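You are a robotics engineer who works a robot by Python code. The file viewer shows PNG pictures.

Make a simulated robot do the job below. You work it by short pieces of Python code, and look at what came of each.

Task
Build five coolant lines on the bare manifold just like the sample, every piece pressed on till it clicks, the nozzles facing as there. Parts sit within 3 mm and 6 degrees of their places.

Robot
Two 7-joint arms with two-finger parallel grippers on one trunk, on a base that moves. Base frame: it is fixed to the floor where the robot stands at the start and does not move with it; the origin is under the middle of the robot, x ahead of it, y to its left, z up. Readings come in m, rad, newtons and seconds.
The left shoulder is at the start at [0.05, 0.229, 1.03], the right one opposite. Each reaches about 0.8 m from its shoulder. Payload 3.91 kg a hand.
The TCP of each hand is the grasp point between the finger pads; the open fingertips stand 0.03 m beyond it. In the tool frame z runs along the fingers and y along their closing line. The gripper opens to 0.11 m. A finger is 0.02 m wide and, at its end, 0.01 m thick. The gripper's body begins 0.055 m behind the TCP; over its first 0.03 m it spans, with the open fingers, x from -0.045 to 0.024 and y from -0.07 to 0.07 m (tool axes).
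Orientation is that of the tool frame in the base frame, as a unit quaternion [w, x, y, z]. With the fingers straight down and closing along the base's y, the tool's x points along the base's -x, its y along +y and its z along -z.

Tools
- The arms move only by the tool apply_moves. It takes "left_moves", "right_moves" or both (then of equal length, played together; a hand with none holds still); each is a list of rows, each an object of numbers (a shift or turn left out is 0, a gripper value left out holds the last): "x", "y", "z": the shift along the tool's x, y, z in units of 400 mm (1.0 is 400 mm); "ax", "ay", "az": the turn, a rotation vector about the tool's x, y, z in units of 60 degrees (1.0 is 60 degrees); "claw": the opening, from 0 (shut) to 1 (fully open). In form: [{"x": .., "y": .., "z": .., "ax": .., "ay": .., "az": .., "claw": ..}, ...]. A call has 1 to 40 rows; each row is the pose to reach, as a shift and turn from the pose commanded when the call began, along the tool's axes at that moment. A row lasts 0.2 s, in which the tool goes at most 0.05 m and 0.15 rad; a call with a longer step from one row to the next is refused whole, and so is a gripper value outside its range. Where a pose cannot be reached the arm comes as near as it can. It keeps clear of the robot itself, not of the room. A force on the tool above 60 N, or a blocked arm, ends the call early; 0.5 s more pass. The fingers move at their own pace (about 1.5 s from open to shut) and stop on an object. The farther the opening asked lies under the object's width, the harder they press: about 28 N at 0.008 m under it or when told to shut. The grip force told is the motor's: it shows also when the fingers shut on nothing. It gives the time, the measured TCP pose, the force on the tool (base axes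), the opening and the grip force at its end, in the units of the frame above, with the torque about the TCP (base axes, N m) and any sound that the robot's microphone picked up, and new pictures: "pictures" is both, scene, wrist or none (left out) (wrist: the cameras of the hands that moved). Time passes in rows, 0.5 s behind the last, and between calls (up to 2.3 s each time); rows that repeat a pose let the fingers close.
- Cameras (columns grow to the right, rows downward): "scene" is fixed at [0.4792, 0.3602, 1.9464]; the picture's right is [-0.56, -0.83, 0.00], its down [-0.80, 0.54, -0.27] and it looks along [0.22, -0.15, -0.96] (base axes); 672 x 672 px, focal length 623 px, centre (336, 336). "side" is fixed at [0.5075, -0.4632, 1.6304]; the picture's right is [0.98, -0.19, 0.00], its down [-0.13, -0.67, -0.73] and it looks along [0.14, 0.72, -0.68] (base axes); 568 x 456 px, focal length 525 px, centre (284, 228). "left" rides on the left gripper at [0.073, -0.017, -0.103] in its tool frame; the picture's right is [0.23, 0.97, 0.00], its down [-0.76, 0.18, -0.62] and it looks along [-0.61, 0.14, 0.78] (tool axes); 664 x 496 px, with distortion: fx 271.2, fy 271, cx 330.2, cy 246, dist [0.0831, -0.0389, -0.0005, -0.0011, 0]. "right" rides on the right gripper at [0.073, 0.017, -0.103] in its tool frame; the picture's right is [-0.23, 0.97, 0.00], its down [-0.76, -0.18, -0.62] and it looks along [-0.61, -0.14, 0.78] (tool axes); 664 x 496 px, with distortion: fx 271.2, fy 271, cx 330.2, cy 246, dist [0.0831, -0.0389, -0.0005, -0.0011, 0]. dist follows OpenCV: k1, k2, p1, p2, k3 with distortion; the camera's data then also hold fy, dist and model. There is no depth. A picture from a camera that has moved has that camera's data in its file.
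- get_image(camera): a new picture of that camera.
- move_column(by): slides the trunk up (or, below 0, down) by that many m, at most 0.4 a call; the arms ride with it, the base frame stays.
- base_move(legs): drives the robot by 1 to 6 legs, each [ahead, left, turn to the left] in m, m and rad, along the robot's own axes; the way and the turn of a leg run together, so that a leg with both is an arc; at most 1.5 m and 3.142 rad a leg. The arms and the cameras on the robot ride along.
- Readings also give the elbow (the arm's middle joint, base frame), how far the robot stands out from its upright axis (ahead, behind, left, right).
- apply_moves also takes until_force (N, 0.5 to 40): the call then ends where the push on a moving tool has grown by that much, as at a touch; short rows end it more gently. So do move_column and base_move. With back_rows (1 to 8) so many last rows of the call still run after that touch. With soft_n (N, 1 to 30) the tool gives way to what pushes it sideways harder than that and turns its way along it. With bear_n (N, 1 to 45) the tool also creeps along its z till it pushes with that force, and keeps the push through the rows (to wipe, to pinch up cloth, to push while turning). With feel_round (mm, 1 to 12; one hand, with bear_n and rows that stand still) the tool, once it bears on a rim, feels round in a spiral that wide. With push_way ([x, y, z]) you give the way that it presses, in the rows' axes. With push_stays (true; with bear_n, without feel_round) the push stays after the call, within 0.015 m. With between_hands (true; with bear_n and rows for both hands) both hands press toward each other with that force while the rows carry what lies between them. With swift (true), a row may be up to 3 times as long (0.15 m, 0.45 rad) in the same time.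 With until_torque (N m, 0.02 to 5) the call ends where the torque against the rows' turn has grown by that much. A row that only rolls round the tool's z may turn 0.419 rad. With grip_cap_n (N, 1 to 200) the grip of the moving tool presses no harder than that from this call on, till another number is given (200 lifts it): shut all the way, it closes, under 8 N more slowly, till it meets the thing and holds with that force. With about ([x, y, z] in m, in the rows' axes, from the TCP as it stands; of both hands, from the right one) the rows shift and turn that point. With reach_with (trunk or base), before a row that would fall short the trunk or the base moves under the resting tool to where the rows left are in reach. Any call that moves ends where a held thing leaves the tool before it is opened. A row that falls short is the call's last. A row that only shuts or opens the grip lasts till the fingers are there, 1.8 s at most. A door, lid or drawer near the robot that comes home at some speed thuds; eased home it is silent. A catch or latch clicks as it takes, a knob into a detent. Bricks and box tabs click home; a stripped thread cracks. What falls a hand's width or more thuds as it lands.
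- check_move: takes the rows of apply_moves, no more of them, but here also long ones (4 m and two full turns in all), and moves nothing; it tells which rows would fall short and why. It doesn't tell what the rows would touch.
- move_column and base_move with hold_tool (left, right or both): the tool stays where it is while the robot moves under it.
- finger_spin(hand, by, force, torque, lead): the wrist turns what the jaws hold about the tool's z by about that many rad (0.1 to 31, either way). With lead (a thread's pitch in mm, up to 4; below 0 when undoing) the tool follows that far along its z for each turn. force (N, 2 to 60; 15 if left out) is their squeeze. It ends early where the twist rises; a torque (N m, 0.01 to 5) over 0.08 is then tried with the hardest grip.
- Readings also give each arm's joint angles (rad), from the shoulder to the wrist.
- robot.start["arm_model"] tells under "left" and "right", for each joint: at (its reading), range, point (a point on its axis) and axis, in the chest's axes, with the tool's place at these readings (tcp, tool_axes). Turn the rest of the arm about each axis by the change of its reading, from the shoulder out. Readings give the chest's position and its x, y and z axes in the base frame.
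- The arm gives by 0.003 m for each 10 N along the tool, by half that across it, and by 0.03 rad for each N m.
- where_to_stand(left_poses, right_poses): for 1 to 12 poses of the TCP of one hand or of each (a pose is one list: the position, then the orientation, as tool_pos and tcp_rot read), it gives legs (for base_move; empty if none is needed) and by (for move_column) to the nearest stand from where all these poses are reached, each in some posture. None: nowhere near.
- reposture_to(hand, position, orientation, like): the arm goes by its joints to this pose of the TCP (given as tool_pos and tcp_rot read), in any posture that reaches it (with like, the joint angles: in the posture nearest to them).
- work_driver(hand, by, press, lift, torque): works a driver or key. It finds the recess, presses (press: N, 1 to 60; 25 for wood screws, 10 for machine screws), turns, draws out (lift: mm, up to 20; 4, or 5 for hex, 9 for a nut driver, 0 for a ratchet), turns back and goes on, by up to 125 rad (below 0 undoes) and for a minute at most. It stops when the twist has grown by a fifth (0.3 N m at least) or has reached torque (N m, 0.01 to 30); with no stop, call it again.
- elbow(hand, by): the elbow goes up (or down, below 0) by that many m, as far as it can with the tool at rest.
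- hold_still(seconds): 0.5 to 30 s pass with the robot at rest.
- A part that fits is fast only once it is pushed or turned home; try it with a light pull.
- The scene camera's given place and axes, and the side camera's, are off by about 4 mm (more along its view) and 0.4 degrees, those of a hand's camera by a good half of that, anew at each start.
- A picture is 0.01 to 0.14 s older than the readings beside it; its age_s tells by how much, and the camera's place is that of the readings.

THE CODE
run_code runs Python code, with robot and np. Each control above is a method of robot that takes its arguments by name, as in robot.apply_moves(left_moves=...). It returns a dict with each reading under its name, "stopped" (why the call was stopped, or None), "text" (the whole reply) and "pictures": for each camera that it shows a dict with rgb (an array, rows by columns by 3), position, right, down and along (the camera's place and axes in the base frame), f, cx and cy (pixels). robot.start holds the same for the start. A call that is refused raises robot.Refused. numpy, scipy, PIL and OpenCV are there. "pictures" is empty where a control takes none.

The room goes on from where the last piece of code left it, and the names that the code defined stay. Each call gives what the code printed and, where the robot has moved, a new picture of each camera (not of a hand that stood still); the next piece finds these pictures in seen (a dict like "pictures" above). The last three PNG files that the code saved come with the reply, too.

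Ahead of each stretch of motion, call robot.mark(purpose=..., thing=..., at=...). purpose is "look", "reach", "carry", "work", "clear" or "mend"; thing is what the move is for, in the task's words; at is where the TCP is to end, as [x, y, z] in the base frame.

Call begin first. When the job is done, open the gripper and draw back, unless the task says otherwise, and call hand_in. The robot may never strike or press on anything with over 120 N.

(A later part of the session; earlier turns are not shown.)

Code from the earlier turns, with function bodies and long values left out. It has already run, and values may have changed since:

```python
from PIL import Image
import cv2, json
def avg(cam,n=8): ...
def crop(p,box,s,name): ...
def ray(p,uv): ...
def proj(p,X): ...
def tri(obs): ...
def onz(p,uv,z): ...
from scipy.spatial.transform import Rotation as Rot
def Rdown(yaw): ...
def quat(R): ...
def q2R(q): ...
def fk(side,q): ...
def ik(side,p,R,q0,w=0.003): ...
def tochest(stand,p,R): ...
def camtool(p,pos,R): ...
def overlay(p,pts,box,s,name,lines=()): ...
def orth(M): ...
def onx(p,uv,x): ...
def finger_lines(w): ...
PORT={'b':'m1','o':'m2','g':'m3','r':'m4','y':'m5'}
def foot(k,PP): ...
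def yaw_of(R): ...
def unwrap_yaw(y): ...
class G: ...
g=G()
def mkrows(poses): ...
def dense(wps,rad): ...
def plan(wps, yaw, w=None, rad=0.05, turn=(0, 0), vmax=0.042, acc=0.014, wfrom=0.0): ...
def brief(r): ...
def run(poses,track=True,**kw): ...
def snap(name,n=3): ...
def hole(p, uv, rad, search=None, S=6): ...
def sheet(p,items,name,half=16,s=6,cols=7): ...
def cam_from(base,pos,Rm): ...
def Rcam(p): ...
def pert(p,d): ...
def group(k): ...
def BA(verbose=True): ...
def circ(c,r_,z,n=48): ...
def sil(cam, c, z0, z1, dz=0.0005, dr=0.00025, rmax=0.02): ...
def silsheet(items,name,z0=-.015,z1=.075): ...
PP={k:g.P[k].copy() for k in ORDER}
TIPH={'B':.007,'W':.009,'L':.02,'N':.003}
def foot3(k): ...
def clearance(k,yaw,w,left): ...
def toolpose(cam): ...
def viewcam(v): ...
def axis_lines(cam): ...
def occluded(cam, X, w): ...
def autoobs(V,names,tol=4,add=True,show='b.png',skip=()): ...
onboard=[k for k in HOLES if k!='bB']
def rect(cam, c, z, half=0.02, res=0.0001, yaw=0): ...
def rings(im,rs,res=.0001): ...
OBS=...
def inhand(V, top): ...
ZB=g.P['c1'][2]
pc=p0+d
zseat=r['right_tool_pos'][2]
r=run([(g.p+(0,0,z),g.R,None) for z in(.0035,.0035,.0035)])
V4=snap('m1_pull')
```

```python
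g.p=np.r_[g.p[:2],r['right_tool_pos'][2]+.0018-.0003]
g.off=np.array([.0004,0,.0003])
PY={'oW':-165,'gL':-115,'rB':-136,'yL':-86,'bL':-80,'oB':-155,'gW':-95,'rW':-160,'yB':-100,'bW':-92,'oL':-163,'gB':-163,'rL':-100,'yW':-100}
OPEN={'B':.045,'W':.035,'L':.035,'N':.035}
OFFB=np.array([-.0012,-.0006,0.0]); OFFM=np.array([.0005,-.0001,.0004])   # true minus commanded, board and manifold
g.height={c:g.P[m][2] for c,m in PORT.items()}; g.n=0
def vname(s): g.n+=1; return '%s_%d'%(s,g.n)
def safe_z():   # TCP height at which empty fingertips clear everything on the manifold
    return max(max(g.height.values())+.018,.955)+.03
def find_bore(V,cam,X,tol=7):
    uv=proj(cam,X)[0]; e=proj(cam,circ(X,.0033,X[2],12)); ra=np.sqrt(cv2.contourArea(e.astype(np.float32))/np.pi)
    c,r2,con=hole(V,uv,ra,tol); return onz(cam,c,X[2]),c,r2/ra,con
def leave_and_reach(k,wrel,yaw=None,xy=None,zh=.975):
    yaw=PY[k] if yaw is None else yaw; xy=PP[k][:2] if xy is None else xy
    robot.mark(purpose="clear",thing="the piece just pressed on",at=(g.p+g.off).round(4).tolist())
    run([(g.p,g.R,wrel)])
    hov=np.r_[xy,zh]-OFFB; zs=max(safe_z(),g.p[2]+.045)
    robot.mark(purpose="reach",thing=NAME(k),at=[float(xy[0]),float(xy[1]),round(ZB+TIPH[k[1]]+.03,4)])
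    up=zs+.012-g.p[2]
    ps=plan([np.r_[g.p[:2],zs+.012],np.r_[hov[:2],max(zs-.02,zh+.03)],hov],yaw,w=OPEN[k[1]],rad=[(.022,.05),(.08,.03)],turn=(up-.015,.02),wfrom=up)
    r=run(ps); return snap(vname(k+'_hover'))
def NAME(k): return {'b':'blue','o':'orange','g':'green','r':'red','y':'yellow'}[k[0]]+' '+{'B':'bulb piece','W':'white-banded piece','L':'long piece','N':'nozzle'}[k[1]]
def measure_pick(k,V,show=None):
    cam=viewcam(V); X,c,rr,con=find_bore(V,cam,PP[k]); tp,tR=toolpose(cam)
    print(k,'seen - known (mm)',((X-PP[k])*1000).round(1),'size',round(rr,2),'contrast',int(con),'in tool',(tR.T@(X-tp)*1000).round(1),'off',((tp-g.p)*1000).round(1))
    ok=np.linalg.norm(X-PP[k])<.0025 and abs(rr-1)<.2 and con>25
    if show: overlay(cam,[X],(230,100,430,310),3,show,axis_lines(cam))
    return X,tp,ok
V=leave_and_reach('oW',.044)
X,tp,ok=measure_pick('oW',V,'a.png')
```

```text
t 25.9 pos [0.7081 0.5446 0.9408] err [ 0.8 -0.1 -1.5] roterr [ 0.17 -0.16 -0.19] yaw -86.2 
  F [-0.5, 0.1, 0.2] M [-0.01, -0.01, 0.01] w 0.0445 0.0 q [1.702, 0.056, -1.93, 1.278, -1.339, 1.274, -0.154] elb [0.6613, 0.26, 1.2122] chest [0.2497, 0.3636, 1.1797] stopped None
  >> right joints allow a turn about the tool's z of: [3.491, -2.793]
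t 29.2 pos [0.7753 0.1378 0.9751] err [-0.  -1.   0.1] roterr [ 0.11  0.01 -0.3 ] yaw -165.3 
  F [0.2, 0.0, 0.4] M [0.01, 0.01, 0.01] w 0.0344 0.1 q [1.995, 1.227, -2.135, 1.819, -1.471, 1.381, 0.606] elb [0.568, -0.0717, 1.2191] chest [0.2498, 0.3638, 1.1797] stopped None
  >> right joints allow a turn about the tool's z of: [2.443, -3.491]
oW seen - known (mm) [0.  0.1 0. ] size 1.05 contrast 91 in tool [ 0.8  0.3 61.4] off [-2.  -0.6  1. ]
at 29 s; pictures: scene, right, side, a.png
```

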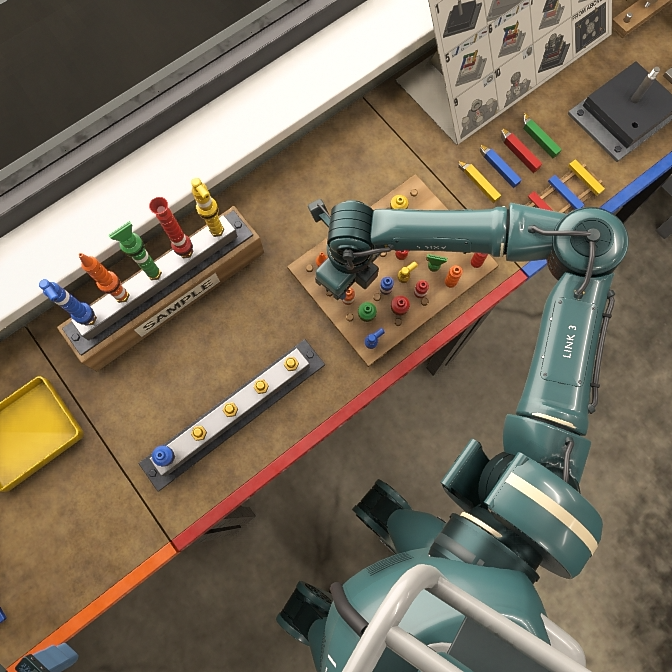

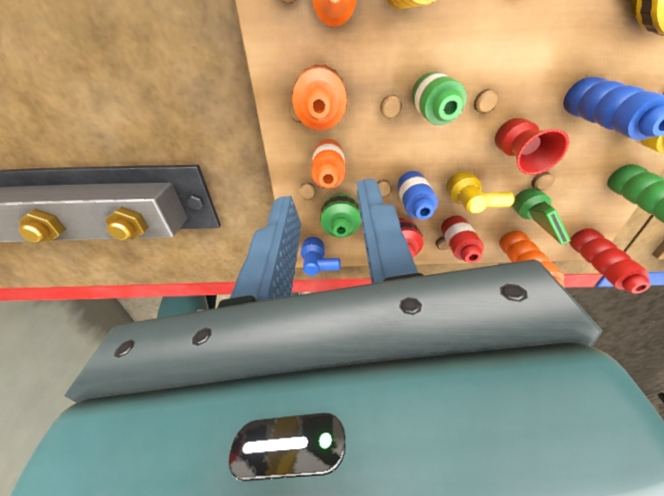

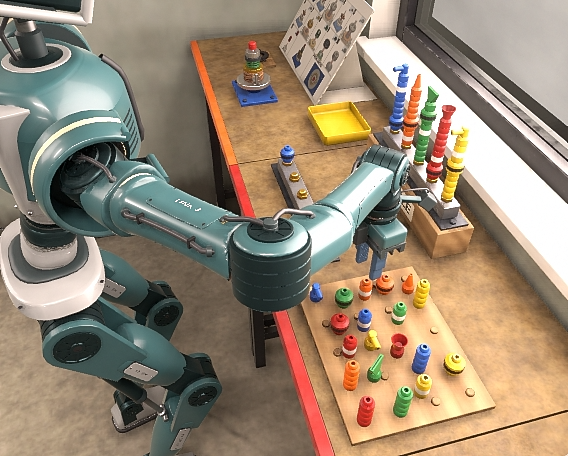

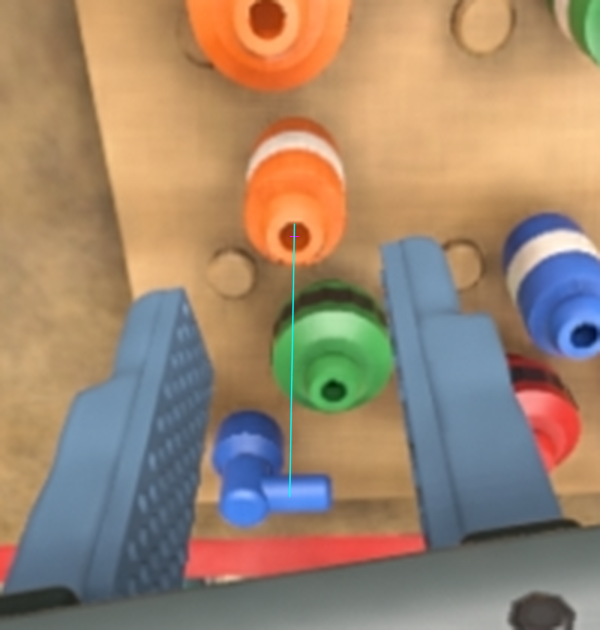

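```python
autoobs(V,onboard,show=None)
OBS.append((V['name'],'m5',np.array([119.5,232.]),1.0))
s=BA(); ZB=g.P['c1'][2]
for k in onboard: PP[k]=g.P[k].copy()
print(ZB,{k:round((g.P[k][2]-ZB)*1000,1) for k in('oW','oB','oL')},g.P['m2'])
def descend(k,X,tp,tip=None):
    tip=TIPH[k[1]] if tip is None else tip
    grasp=np.r_[X[:2],ZB+tip+.03]; t=g.p+(grasp-tp)
    robot.mark(purpose="reach",thing=NAME(k),at=grasp.round(4).tolist())
    run(plan([t],unwrap_yaw(yaw_of(g.R)),turn=(0,0),acc=.012)); return snap(vname(k+'_at'))
def grip_carry(k,V,yaw=-86,gap=.042):
    tp,tR=toolpose(viewcam(V)); g.hold=dict(k=k,top=tp[2]-PP[k][2],bot=tp[2]-ZB)
    run([(g.p,g.R,0.0)]); g.Vshut=snap(vname(k+'_shut')); w=g.last['right_grip_width']
    if not .017<w<.034: print('bad grip',w); return None
    m=g.port[k[0]]; hov=np.r_[m[:2],g.height[k[0]]+gap+g.hold['bot']]
    robot.mark(purpose="carry",thing=NAME(k)+" to its line on the manifold",at=(hov-(0,0,gap+.009)).round(4).tolist())
    hov=hov-OFFM
    passed=[h for c,h in g.height.items() if g.port[c][1]<m[1]+.01]
    zs=max(max(passed)+.022,.957)+g.hold['bot']; z2=max(zs+.012,hov[2]+.018); z1=max(zs+.02,z2-.03)
    ps=plan([np.r_[g.p[:2],z1],np.r_[hov[:2],z2],hov],yaw,rad=[(z1-(.938+g.hold['bot']),.07),(.04,.018)],turn=(.938+g.hold['bot']-g.p[2],.015))
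    run(ps); return snap(vname(k+'_over'))
g.port={c:g.P[m].copy() for c,m in PORT.items()}
g.height={c:g.P[m][2] for c,m in PORT.items()}; g.height['b']=g.P['m1'][2]-.009+.0413
k='oW'; X,tp,ok=measure_pick(k,V)
V=descend(k,X,tp); X,tp,ok=measure_pick(k,V)
if ok:
    V=grip_carry(k,V)
    cam=viewcam(V); m=g.port['o']; print(inhand(g.Vshut,g.hold['top']),inhand(V,g.hold['top']))
    Image.fromarray(np.concatenate([rings(rect(cam,m,m[2]-dz,yaw=4),rs) for dz,rs in[(0,[.005,.007]),(.0105,[.007,.0125])]],1)).save('a.png')
    overlay(cam,[m,np.r_[g.port['b'][:2],g.height['b']]],(230,20,430,310),3.5,'b.png',axis_lines(cam))
```

```text
oW [-1.1  1.5] r 4.7 5.1 91 
   oB [-1.3  1.3] r 5.9 6.4 97 
   gW [-1.6  2.2] r 6.2 6.8 164 
   bW [-1.3  1.6] r 4.2 4.5 155 
   gB [-1.2  1.5] r 3.7 4.0 102 
rms 0.44 he [ 1.58 -0.51 -1.41] [-0.1   0.01 -0.17] fing [-0.06  0.94  0.05] cam in tool [  74.96   18.93 -103.54]
  start [-0.16  0.26  0.02] [-0.03 -0.02  0.02]
  bB_hover [ 0.17 -0.04  0.23] [-0.    0.01  0.02]
  bB_at [-0.64  0.21 -0.22] [-0.01 -0.03 -0.  ]
  m1_hover [-0.44 -0.07 -0.05] [ 0.01 -0.03 -0.02]
  oW_hover_1 [ 0.24 -0.47 -0.04] [ 0.03  0.02 -0.01]
0.868202106620681 {'oW': np.float64(46.2), 'oB': np.float64(41.3), 'oL': np.float64(64.2)} [0.71252139 0.481745   0.91091435]
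oW seen - known (mm) [-0.6  0.3  0. ] size 1.05 contrast 91 in tool [ 1.   0.3 61.3] off [-2.  -0.6  0.7]
t 30.6 pos [0.7746 0.1379 0.9059] err [-1.7 -1.  -0.6] roterr [ 0.1   0.13 -0.3 ] yaw -165.3 
  F [0.1, -0.4, 0.0] M [-0.02, 0.0, -0.02] w 0.0344 0.0 q [1.834, 1.19, -2.168, 1.78, -1.545, 1.206, 0.62] elb [0.5794, -0.0652, 1.2034] chest [0.2497, 0.3636, 1.1797] stopped None
  >> right joints allow a turn about the tool's z of: [2.269, -3.491]
oW seen - known (mm) [-0.6 -0.4  0. ] size 1.06 contrast 70 in tool [ 1.   0.9 -8.7] off [-3.2 -0.6 -0.7]
t 31.4 pos [0.7746 0.1379 0.9059] err [-1.7 -1.  -0.6] roterr [ 0.11  0.01 -0.3 ] yaw -165.3 
  F [-0.4, 0.5, -0.4] M [0.0, -0.01, 0.0] w 0.0217 28.0 q [1.834, 1.19, -2.168, 1.78, -1.545, 1.206, 0.62] elb [0.5818, -0.0647, 1.201] chest [0.2497, 0.3636, 1.1797] stopped None
  >> right joints allow a turn about the tool's z of: [2.269, -3.491]
t 35.1 pos [0.7108 0.4813 0.9886] err [-1.2 -0.5 -1.4] roterr [ 0.    0.   -0.11] yaw -86.1 
  F [0.0, -0.3, -0.1] M [-0.01, -0.01, -0.06] w 0.0217 28.1 q [1.789, 0.288, -1.861, 1.529, -1.347, 1.358, -0.134] elb [0.671, 0.1896, 1.2355] chest [0.2502, 0.3627, 1.1778] stopped None
  >> right joints allow a turn about the tool's z of: [3.491, -2.793]
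(array([ 0.00103602,  0.00011991, -0.00871387]), array([326.68610945, 246.63832437]), np.float64(1.0631758013256418)) (array([ 0.00108029,  0.00021779, -0.00871387]), array([326.87537917, 246.52536232]), np.float64(1.0553089789906682))
at 35 s; pictures: scene, right, side, a.png, b.png
```

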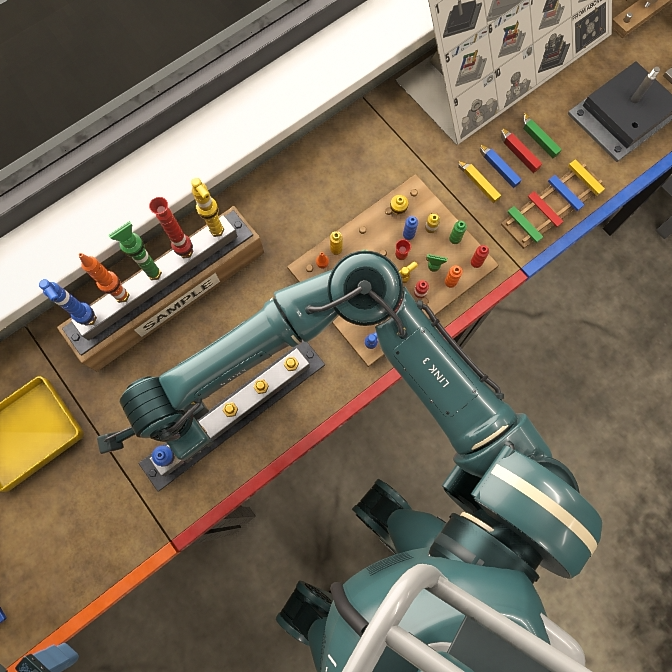

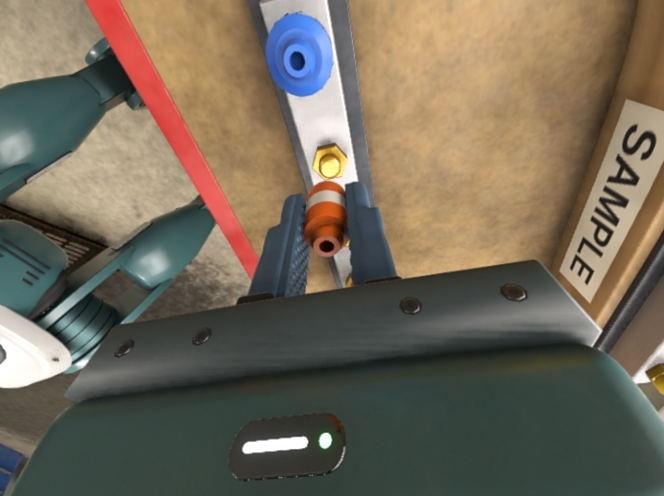

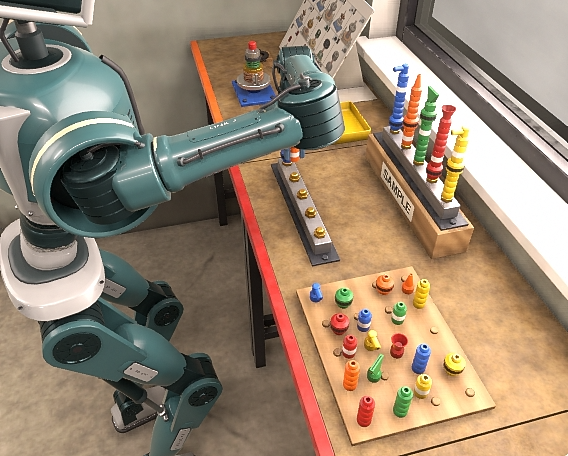

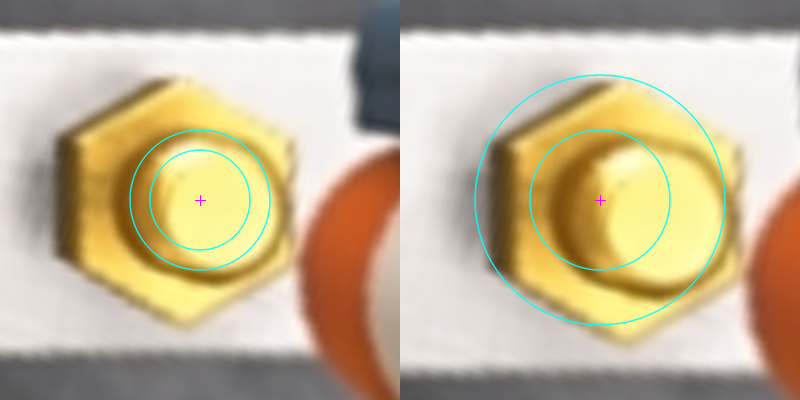

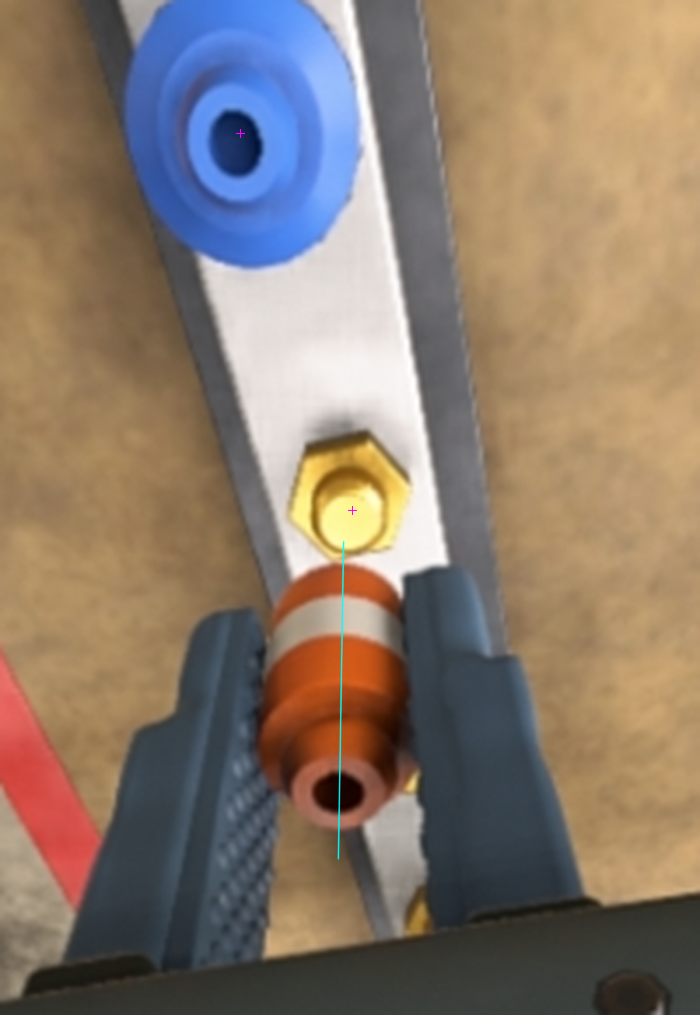

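```python
SD=.009
def press(V,X,h,over=.0095,guard=32):
    # X: top of the ball as seen in V; h: held piece's axis in the tool frame
    k=g.hold['k']; tp,tR=toolpose(viewcam(V)); bot=tp+tR@np.r_[h[:2],g.hold['bot']]; d=X-bot; pc=g.p+d
    print('to go',(d*1000).round(1),'off',((tp-g.p)*1000).round(1))
    robot.mark(purpose="work",thing="press the "+NAME(k)+" on till it clicks",at=(tp+d-(0,0,SD)).round(4).tolist())
    H=-d[2]; n=int(np.ceil((H-.001)/.005)); poses=[]
    for i in range(1,n+1):
        f=min(1,i/(.6*n)); f=f*f*(3-2*f); poses.append((np.r_[g.p[:2]+d[:2]*f,g.p[2]-(H-.001)*i/n],g.R,None))
    zs=np.linspace(.001,-SD-over,7)[1:]; poses+=[(pc+(0,0,z),g.R,None) for z in zs]+[(pc+(0,0,zs[-1]),g.R,None)]*2
    g.pc=pc; g.zt=tp[2]+d[2]; g.h=h
    r=run(poses,until_force=guard); Vp=snap(vname(k+'_pressed'),1); tq,_=toolpose(viewcam(Vp))
    print('depth',round((g.zt-r['right_tool_pos'][2])*1000,1),round((g.zt-tq[2])*1000,1),'lateral',((tq-tp-d)[:2]*1000).round(1))
    return r,Vp
def pull(r,f=5.5):
    k=g.hold['k']; z0=r['right_tool_pos'][2]; up=(r['right_wrist_force'][2]+f)/2400
    robot.mark(purpose="work",thing="light pull on the "+NAME(k),at=(np.array(r['right_tool_pos'])+(0,0,.002)).round(4).tolist())
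    r2=run([(g.p+(0,0,up*t),g.R,None) for t in(.6,1,1,1)]); print('rise',round((r2['right_tool_pos'][2]-z0)*1000,1),'pull',r2['right_wrist_force'][2]); return r2
h=inhand(V,g.hold['top'])[0]
r,Vp=press(V,g.port['o']+(-.0007,-.0015,0),h); print(inhand(Vp,g.hold['top']))
```

```text
to go [  1.3   0.  -39.9] off [-1.6 -2.7 -1.7]
t 38.4 pos [0.7127 0.4813 0.9396] err [-0.6 -0.6  8. ] roterr [ 0.    0.   -0.03] yaw -86.0 
  F [-2.5, -3.1, 20.5] M [-0.22, 0.17, 0.0] w 0.0217 27.7 q [1.702, 0.271, -1.904, 1.503, -1.417, 1.286, -0.133] elb [0.6756, 0.1975, 1.2103] chest [0.2484, 0.3636, 1.1783] stopped None
  >> right joints allow a turn about the tool's z of: [3.142, -2.793]
  >> heard: snap
depth 8.8 7.3 lateral [0.9 1.1]
(array([ 0.00110174,  0.00021203, -0.00871387]), array([326.85177859, 246.49129303]), np.float64(1.0536003213567064))
at 38 s; pictures: scene, right, side
```

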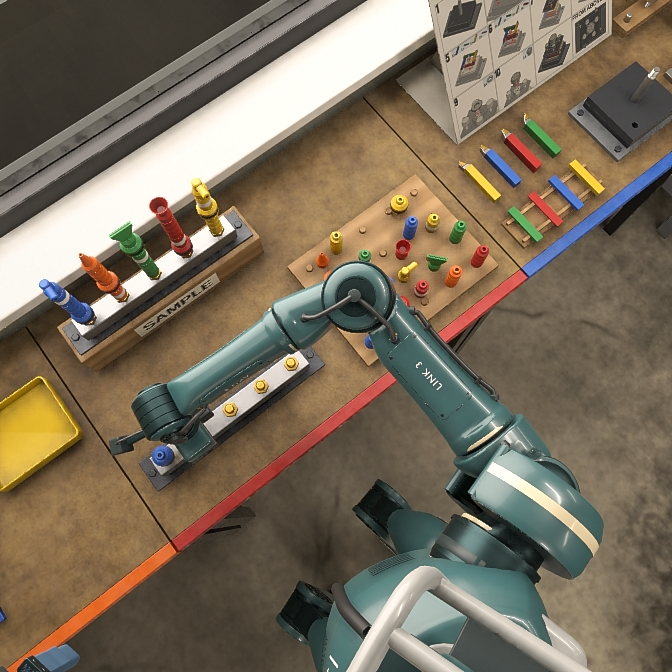

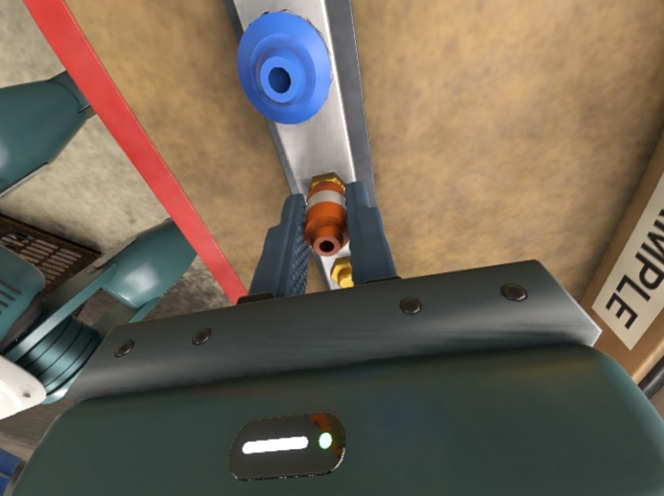

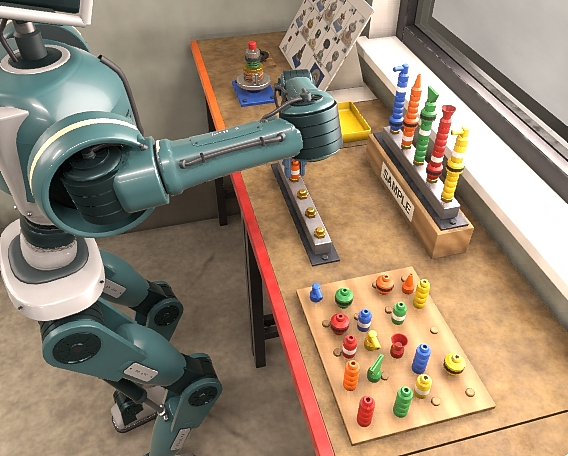

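```python
def viewcam(v):
    # fuse the camera's own place, the TCP reading and (in free air) the commanded pose
    c=pert(v,g.he); p1,R1=toolpose(c); p=(p1+v['tp'])/2; Rm=orth(R1+v['tR'])
    e=p-v['cmd_p']
    if np.abs(e).max()<.004 and not('pressed' in v['name']):
        p=p.copy(); p[2]=.67*p[2]+.33*(v['cmd_p'][2]-.0003)
        dr=Rot.from_matrix(Rm@v['cmd_R'].T).as_rotvec(); dr[:2]*=.67; Rm=Rot.from_rotvec(dr).as_matrix()@v['cmd_R']
    return cam_from(v,p+Rm@g.CT['position'],Rm@Rcam(g.CT))
FULL={'B':.0413,'W':.0462,'L':.0642}
g.done=['bB']
def finish(r,nxt,**kw):
    k=g.hold['k']
    if 'snap' not in r['text'] or r['stopped']: print('NO SNAP'); return None
    z0=r['right_tool_pos'][2]; r2=pull(r)
    if r2['right_tool_pos'][2]-z0>.0018 or r2['right_wrist_force'][2]>-2: print('PULL UNCLEAR'); return None
    if k[1]!='N': g.height[k[0]]+=FULL[k[1]]-SD
    g.done.append(k)
    if k in onboard: onboard.remove(k)
    if nxt: return leave_and_reach(nxt,OPEN[k[1]],**kw)
g.height['b']=g.P['m1'][2]-.009+.0413
OFFB=np.array([-.0018,-.0006,0.0]); OFFM=np.array([-.0004,-.0005,-.0004])
V=finish(r,'gL')
if V is not None: X,tp,ok=measure_pick('gL',V,'a.png')
```

```text
t 39.3 pos [0.7128 0.4813 0.9396] err [-0.5 -0.6 -2.9] roterr [ 0.    0.   -0.03] yaw -86.0 
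  F [-2.1, 1.3, -1.5] M [-0.06, 0.02, 0.01] w 0.0217 28.2 q [1.703, 0.274, -1.902, 1.511, -1.417, 1.286, -0.127] elb [0.6769, 0.1951, 1.2129] chest [0.2498, 0.3633, 1.1774] stopped None
  >> right joints allow a turn about the tool's z of: [3.142, -2.793]
rise 0.0 pull -1.5
PULL UNCLEAR
at 39 s; pictures: scene, side
```

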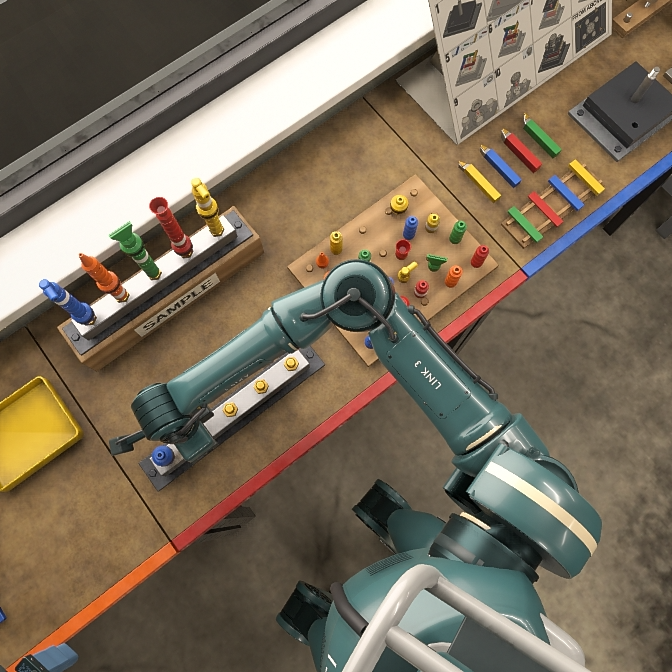

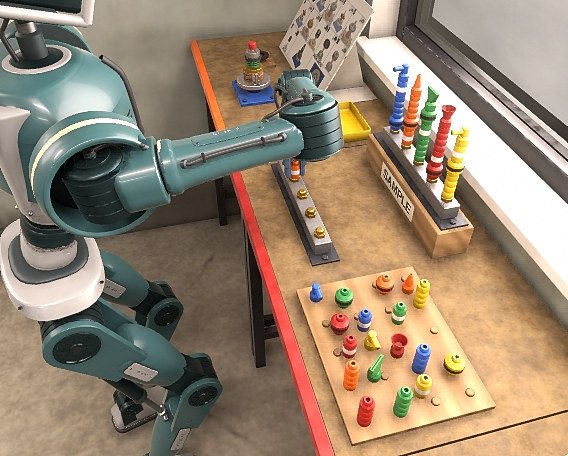

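```python
def pull(r,f=5.0):
    k=g.hold['k']; z0=r['right_tool_pos'][2]; up=(r['right_wrist_force'][2]+f)/2050
    robot.mark(purpose="work",thing="light pull on the "+NAME(k),at=(np.array(r['right_tool_pos'])+(0,0,.002)).round(4).tolist())
    r2=run([(g.p+(0,0,up*t),g.R,None) for t in(.7,1,1,1)]); print('rise',round((r2['right_tool_pos'][2]-z0)*1000,1),'pull',r2['right_wrist_force'][2]); return r2
def finish(r,nxt,heard=False,**kw):
    k=g.hold['k']
    if not heard and('snap' not in r['text'] or r['stopped']): print('NO SNAP'); return None
    z0=r['right_tool_pos'][2]; r2=pull(r)
    if r2['right_tool_pos'][2]-z0>.0018 or r2['right_wrist_force'][2]>-2: print('PULL UNCLEAR'); return None
    if k[1]!='N': g.height[k[0]]+=FULL[k[1]]-SD
    g.done.append(k)
    if k in onboard: onboard.remove(k)
    if nxt: return leave_and_reach(nxt,OPEN[k[1]],**kw)
V=finish(g.last,'gL',heard=True)
if V is not None: X,tp,ok=measure_pick('gL',V,'a.png')
```

```text
t 40.2 pos [0.7128 0.4813 0.9396] err [-0.5 -0.6 -4.6] roterr [-0.08  0.08 -0.03] yaw -86.0 
  F [-0.6, 0.6, -8.9] M [-0.01, 0.01, 0.02] w 0.0217 28.4 q [1.705, 0.274, -1.902, 1.511, -1.417, 1.286, -0.126] elb [0.6757, 0.1943, 1.2111] chest [0.2503, 0.3632, 1.1775] stopped None
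  >> right joints allow a turn about the tool's z of: [3.142, -2.793]
  >> heard: pop
rise 0.0 pull -8.9
t 41.4 pos [0.7128 0.4808 0.9396] err [-0.5 -1.1 -4.6] roterr [ 0.    0.   -0.11] yaw -86.1 
  F [-0.4, -0.3, -0.9] M [0.01, -0.01, 0.0] w 0.0354 0.1 q [1.703, 0.276, -1.902, 1.513, -1.421, 1.285, -0.124] elb [0.6757, 0.1943, 1.2111] chest [0.2498, 0.363, 1.1775] stopped None
  >> right joints allow a turn about the tool's z of: [3.142, -2.793]
t 45.3 pos [ 0.7608 -0.0973  0.9753] err [-1.9 -2.8  0.3] roterr [ 0.19  0.12 -0.16] yaw -115.2 
  F [0.2, -0.5, 0.9] M [0.0, 0.01, 0.01] w 0.0354 0.1 q [1.843, 1.653, -1.85, 1.524, -1.59, 1.564, -0.937] elb [0.4639, -0.1362, 1.1696] chest [0.2501, 0.3636, 1.1749] stopped None
  >> right joints allow a turn about the tool's z of: [3.84, -1.92]
gL seen - known (mm) [ 0.7 -0.4  0. ] size 1.06 contrast 133 in tool [ 2.   0.5 43.2] off [-2.3 -2.6  0.5]
at 45 s; pictures: scene, right, side, a.png
```

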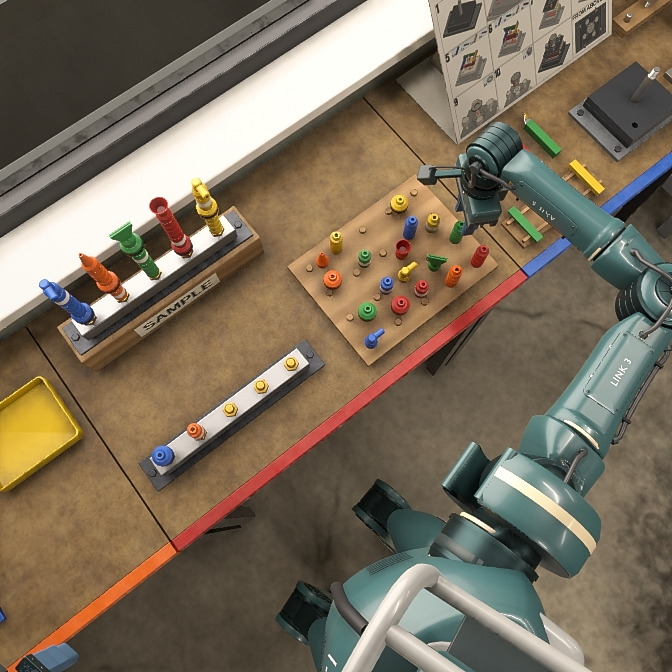

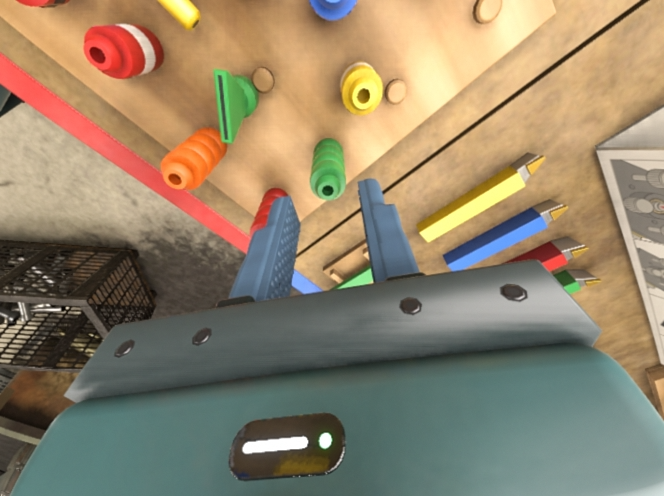

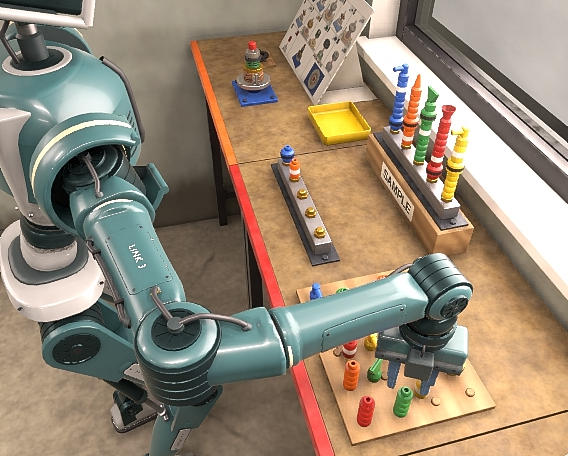

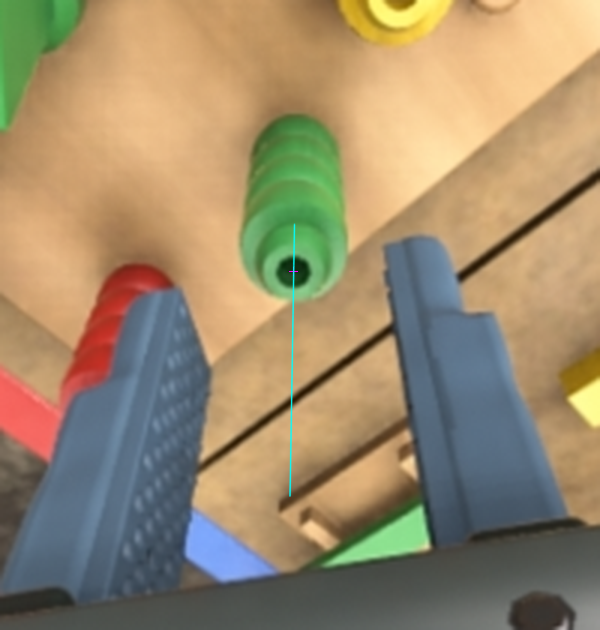

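```python
def tops(cols='bogry',show='a.png'):
    S,_=avg('scene',3); D,_=avg('side',3); cs=dict(g.cams['scene']); cs['rgb']=S['rgb']; cd=dict(g.cams['side']); cd['rgb']=D['rgb']
    a=[];b=[]
    for c in cols:
        X=np.r_[g.port[c][:2],g.height[c]]
        u1=hole(S,proj(cs,X)[0],1.9,2.5)[0]; u2=hole(D,proj(cd,X)[0],1.4,2.5)[0]; Y,e=tri([(cs,u1),(cd,u2)])
        print(c,(Y*1000).round(1),'vs expected',((Y-X)*1000).round(1),round(e*1000,1)); a.append((c,u1)); b.append((c,u2))
    if show: Image.fromarray(np.concatenate([sheet(S,a,None,14,8,5),sheet(D,b,None,14,8,5)],0)).save(show)
    return cs,cd
cs,cd=tops('bo')
crop(cd,(265,135,325,215),10,'b.png')
```

```text
b [708.5 546.1 944.7] vs expected [0.3 0.9 1.4] 0.6
o [712.7 481.9 950.1] vs expected [0.2 0.2 2. ] 0.4
at 45 s; pictures: a.png, b.png
```

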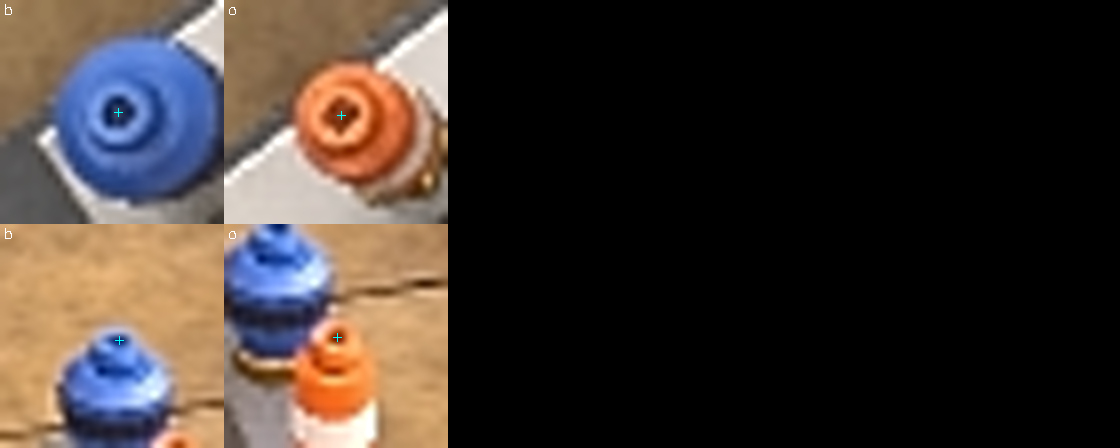

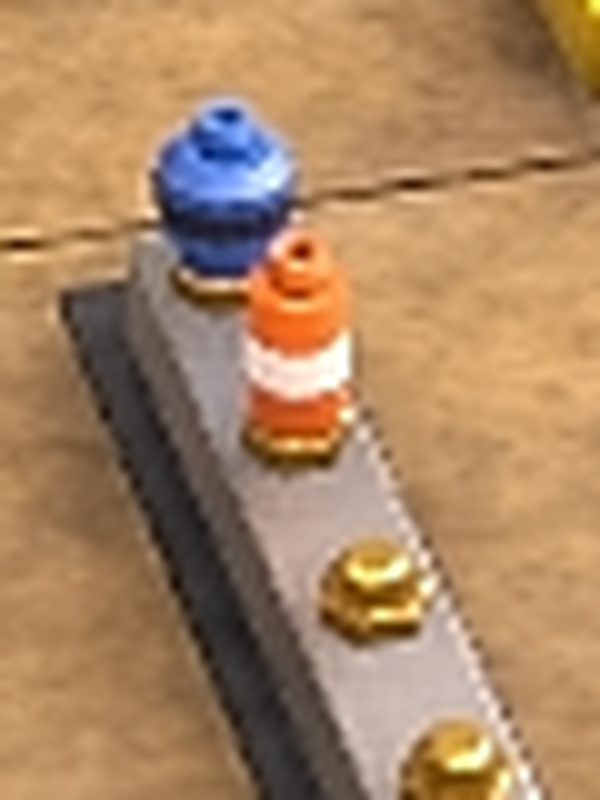

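```python
def pull(r,f=4.8):
    k=g.hold['k']; z0=r['right_tool_pos'][2]; up=(r['right_wrist_force'][2]+f)/2400
    robot.mark(purpose="work",thing="light pull on the "+NAME(k),at=(np.array(r['right_tool_pos'])+(0,0,.002)).round(4).tolist())
    p0=g.p.copy()
    r2=run([(p0+(0,0,d),g.R,None) for d in(up*.7,up-.0002,up-.0001,up,up)]); print('rise',round((r2['right_tool_pos'][2]-z0)*1000,1),'pull',r2['right_wrist_force'][2]); return r2
def finish(r,nxt,heard=False,**kw):
    k=g.hold['k']
    if not heard and('snap' not in r['text'] or r['stopped']): print('NO SNAP'); return None
    z0=r['right_tool_pos'][2]; r2=pull(r)
    if 'heard' in r2['text'] or r2['right_tool_pos'][2]-z0>.0015 or r2['right_wrist_force'][2]>-1.5: print('PULL UNCLEAR'); return None
    return accept(nxt,**kw)
def accept(nxt,**kw):
    k=g.hold['k']
    if k not in g.done:
        if k[1]!='N': g.height[k[0]]+=FULL[k[1]]-SD
        g.done.append(k)
    if k in onboard: onboard.remove(k)
    if nxt: return leave_and_reach(nxt,OPEN[k[1]],**kw)
def showstud(V,c):
    cam=viewcam(V); m=g.port[c]
    Image.fromarray(np.concatenate([rings(rect(cam,m,m[2]-dz,yaw=4),rs) for dz,rs in[(0,[.005,.007]),(.0105,[.007,.0125])]],1)).save('a.png')
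k='gL'
V=descend(k,X,tp); X,tp,ok=measure_pick(k,V)
if ok:
    V=grip_carry(k,V); print(inhand(g.Vshut,g.hold['top']),inhand(V,g.hold['top'])); showstud(V,'g')
```

```text
t 46.7 pos [ 0.7622 -0.094   0.9168] err [-1.7 -1.1 -0.9] roterr [ 0.19  0.12 -0.16] yaw -115.2 
  F [-0.1, 0.1, 0.5] M [0.0, -0.03, 0.01] w 0.0354 0.0 q [1.73, 1.621, -1.937, 1.497, -1.562, 1.363, -0.935] elb [0.4708, -0.1296, 1.1686] chest [0.2501, 0.3637, 1.1749] stopped None
  >> right joints allow a turn about the tool's z of: [3.84, -1.92]
gL seen - known (mm) [0.  0.3 0. ] size 1.08 contrast 54 in tool [ -1.1  -0.1 -15.5] off [-2.5 -1.  -0.8]
t 47.2 pos [ 0.7612 -0.095   0.9167] err [-2.7 -2.1 -1. ] roterr [ 0.19  0.12 -0.16] yaw -115.2 
  F [-0.6, 0.2, 0.0] M [0.02, -0.01, 0.01] w 0.021 28.1 q [1.728, 1.623, -1.937, 1.497, -1.562, 1.363, -0.935] elb [0.4689, -0.1341, 1.1691] chest [0.25, 0.3636, 1.1749] stopped None
  >> right joints allow a turn about the tool's z of: [3.84, -1.92]
t 51.1 pos [0.7167 0.4184 1.001 ] err [-0.5 -0.3 -1. ] roterr [ 0.    0.   -0.11] yaw -86.1 
  F [-0.5, 0.2, 0.0] M [0.01, 0.0, 0.04] w 0.0211 27.8 q [1.758, 0.506, -1.758, 1.705, -1.421, 1.456, -0.143] elb [0.6714, 0.1223, 1.2248] chest [0.2501, 0.3638, 1.1735] stopped None
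  >> right joints allow a turn about the tool's z of: [3.142, -2.793]
(array([-4.01209390e-04,  2.18246851e-05, -1.54886886e-02]), array([327.05991911, 259.01257374]), np.float64(1.078720583416761)) (array([-3.43143609e-04,  9.28567340e-05, -1.54886886e-02]), array([327.18864557, 258.88669689]), np.float64(1.0489859446089882))
at 51 s; pictures: scene, right, side, a.png
```

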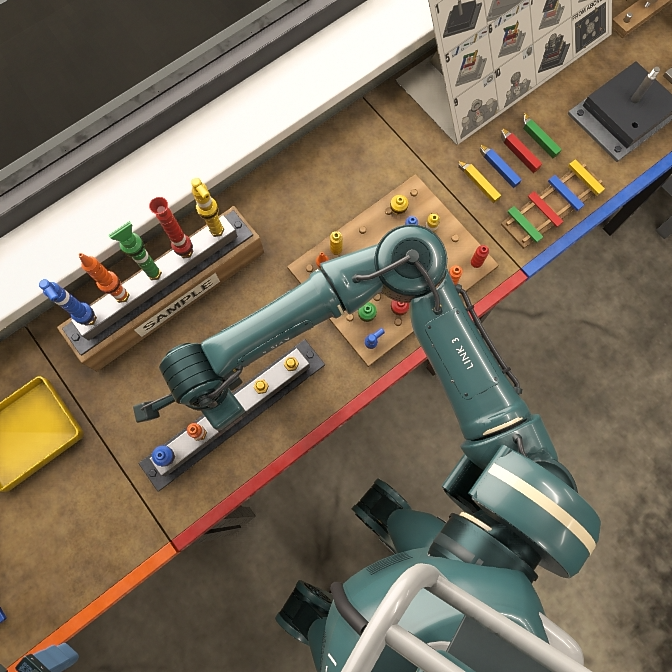

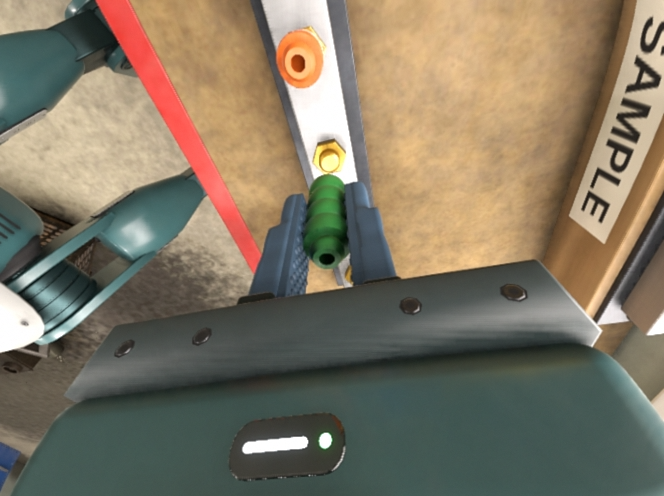

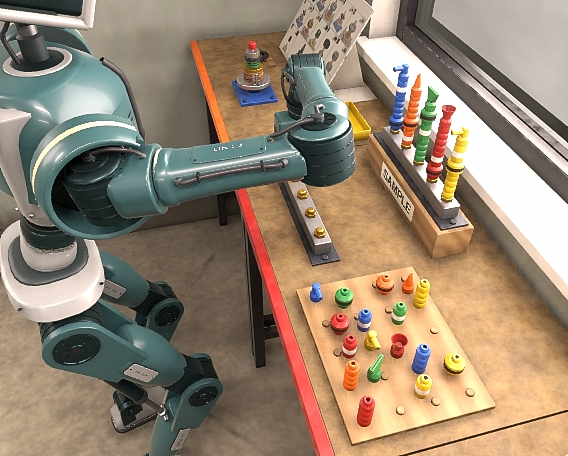

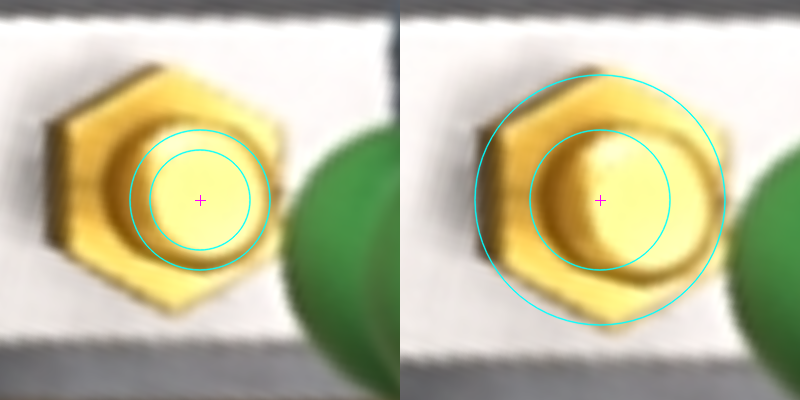

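```python
h=inhand(V,g.hold['top'])[0]
r,Vp=press(V,g.port['g']+(.0002,-.0006,0),h); print(inhand(Vp,g.hold['top']))
if 'snap' in r['text'] and not r['stopped']: r2=pull(r)
```

```text
to go [  0.5  -0.1 -41.6] off [-0.8 -0.6 -0.8]
t 54.6 pos [0.7172 0.4193 0.9499] err [-0.4  0.7  8. ] roterr [ 0.    0.   -0.11] yaw -86.1 
  F [-2.4, -3.6, 18.2] M [-0.15, 0.18, -0.03] w 0.0211 28.1 q [1.667, 0.496, -1.803, 1.693, -1.508, 1.377, -0.14] elb [0.6766, 0.1252, 1.1949] chest [0.2481, 0.3636, 1.1727] stopped None
  >> right joints allow a turn about the tool's z of: [3.142, -2.793]
  >> heard: snap
depth 9.7 9.3 lateral [0.1 0.3]
(array([-0.00033872,  0.00012738, -0.01548869]), array([327.26399169, 258.86576419]), np.float64(1.0440156211100533))
t 55.7 pos [0.7172 0.4193 0.9499] err [-0.4  0.7 -1.6] roterr [ 0.16  0.01 -0.11] yaw -86.1 
  F [-0.4, 3.5, 0.1] M [0.0, 0.03, -0.08] w 0.0211 28.0 q [1.669, 0.499, -1.801, 1.7, -1.508, 1.377, -0.134] elb [0.6798, 0.128, 1.1967] chest [0.2498, 0.3627, 1.1731] stopped None
  >> right joints allow a turn about the tool's z of: [3.142, -2.793]
rise 0.0 pull 0.1
at 56 s; pictures: scene, right, side
```

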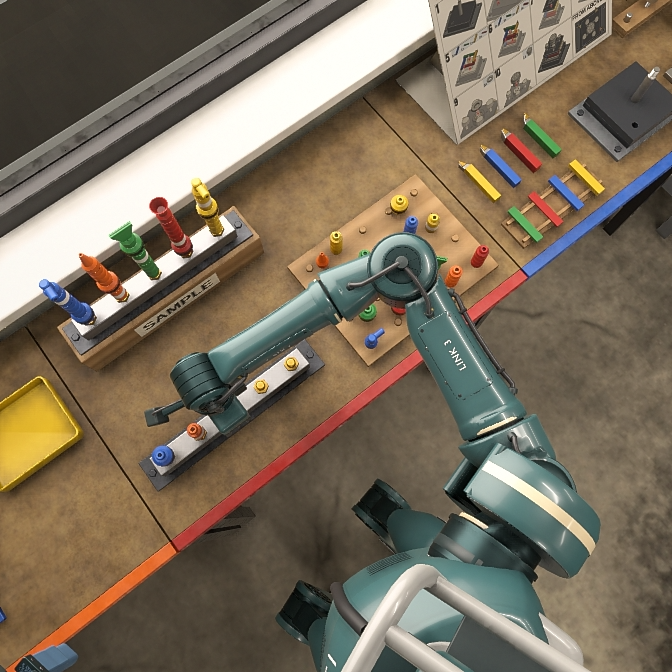

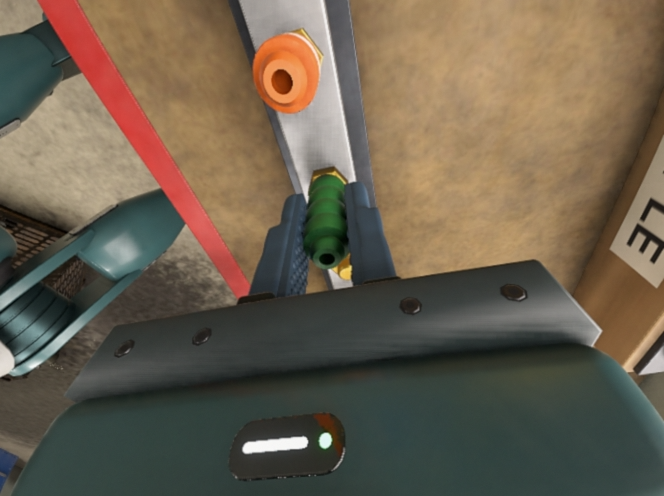

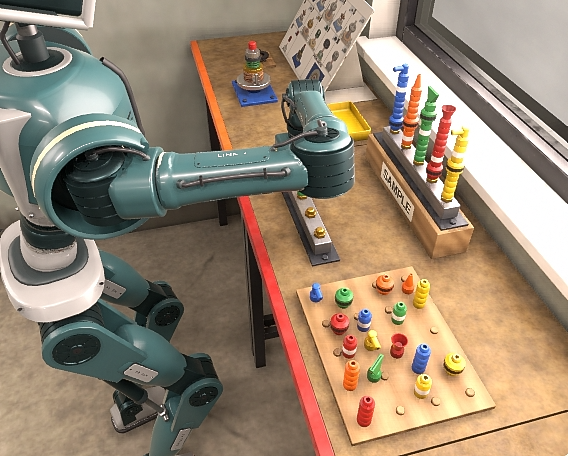

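```python
r=robot.hold_still(seconds=0.5); g.last=r; brief(r)
```

```text
t 56.2 pos [0.7172 0.4193 0.9499] err [-0.4  0.7 -1.6] roterr [ 0.16  0.01 -0.19] yaw -86.2 
  F [-0.7, 4.1, 0.1] M [-0.04, 0.01, -0.05] w 0.0211 27.7 q [1.669, 0.499, -1.801, 1.7, -1.508, 1.377, -0.134] elb [0.6798, 0.128, 1.1967] chest [0.2498, 0.3627, 1.1732] stopped None
at 56 s; pictures: scene, side
```

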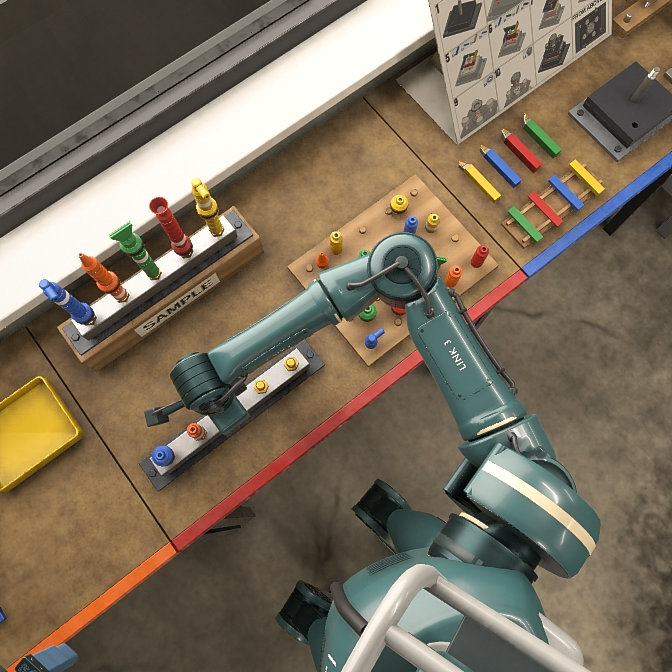

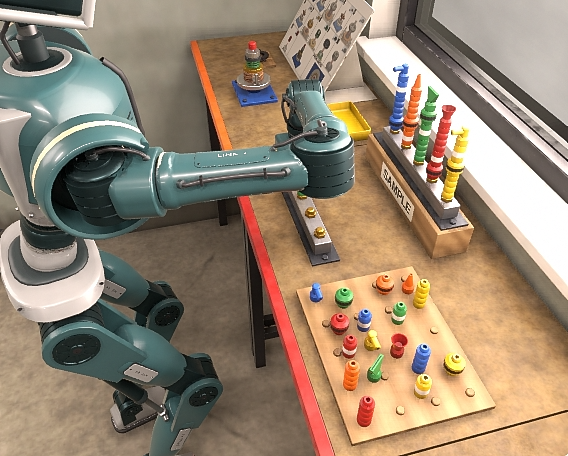

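```python
z0=r['right_tool_pos'][2]
r2=run([(g.p+(0,0,d),g.R,None) for d in(.0014,.0014,.0014)]); print('rise',r2['right_tool_pos'][2]-z0)
```

```text
t 56.9 pos [0.7172 0.4193 0.9499] err [-0.4  0.7 -3. ] roterr [ 0.16  0.01 -0.19] yaw -86.2 
  F [-0.8, 3.9, -4.3] M [0.04, 0.02, -0.04] w 0.0211 28.4 q [1.669, 0.499, -1.801, 1.7, -1.508, 1.377, -0.134] elb [0.6798, 0.128, 1.1967] chest [0.2501, 0.3627, 1.1731] stopped None
  >> right joints allow a turn about the tool's z of: [3.142, -2.793]
rise 0.0
at 57 s; pictures: scene, side
```

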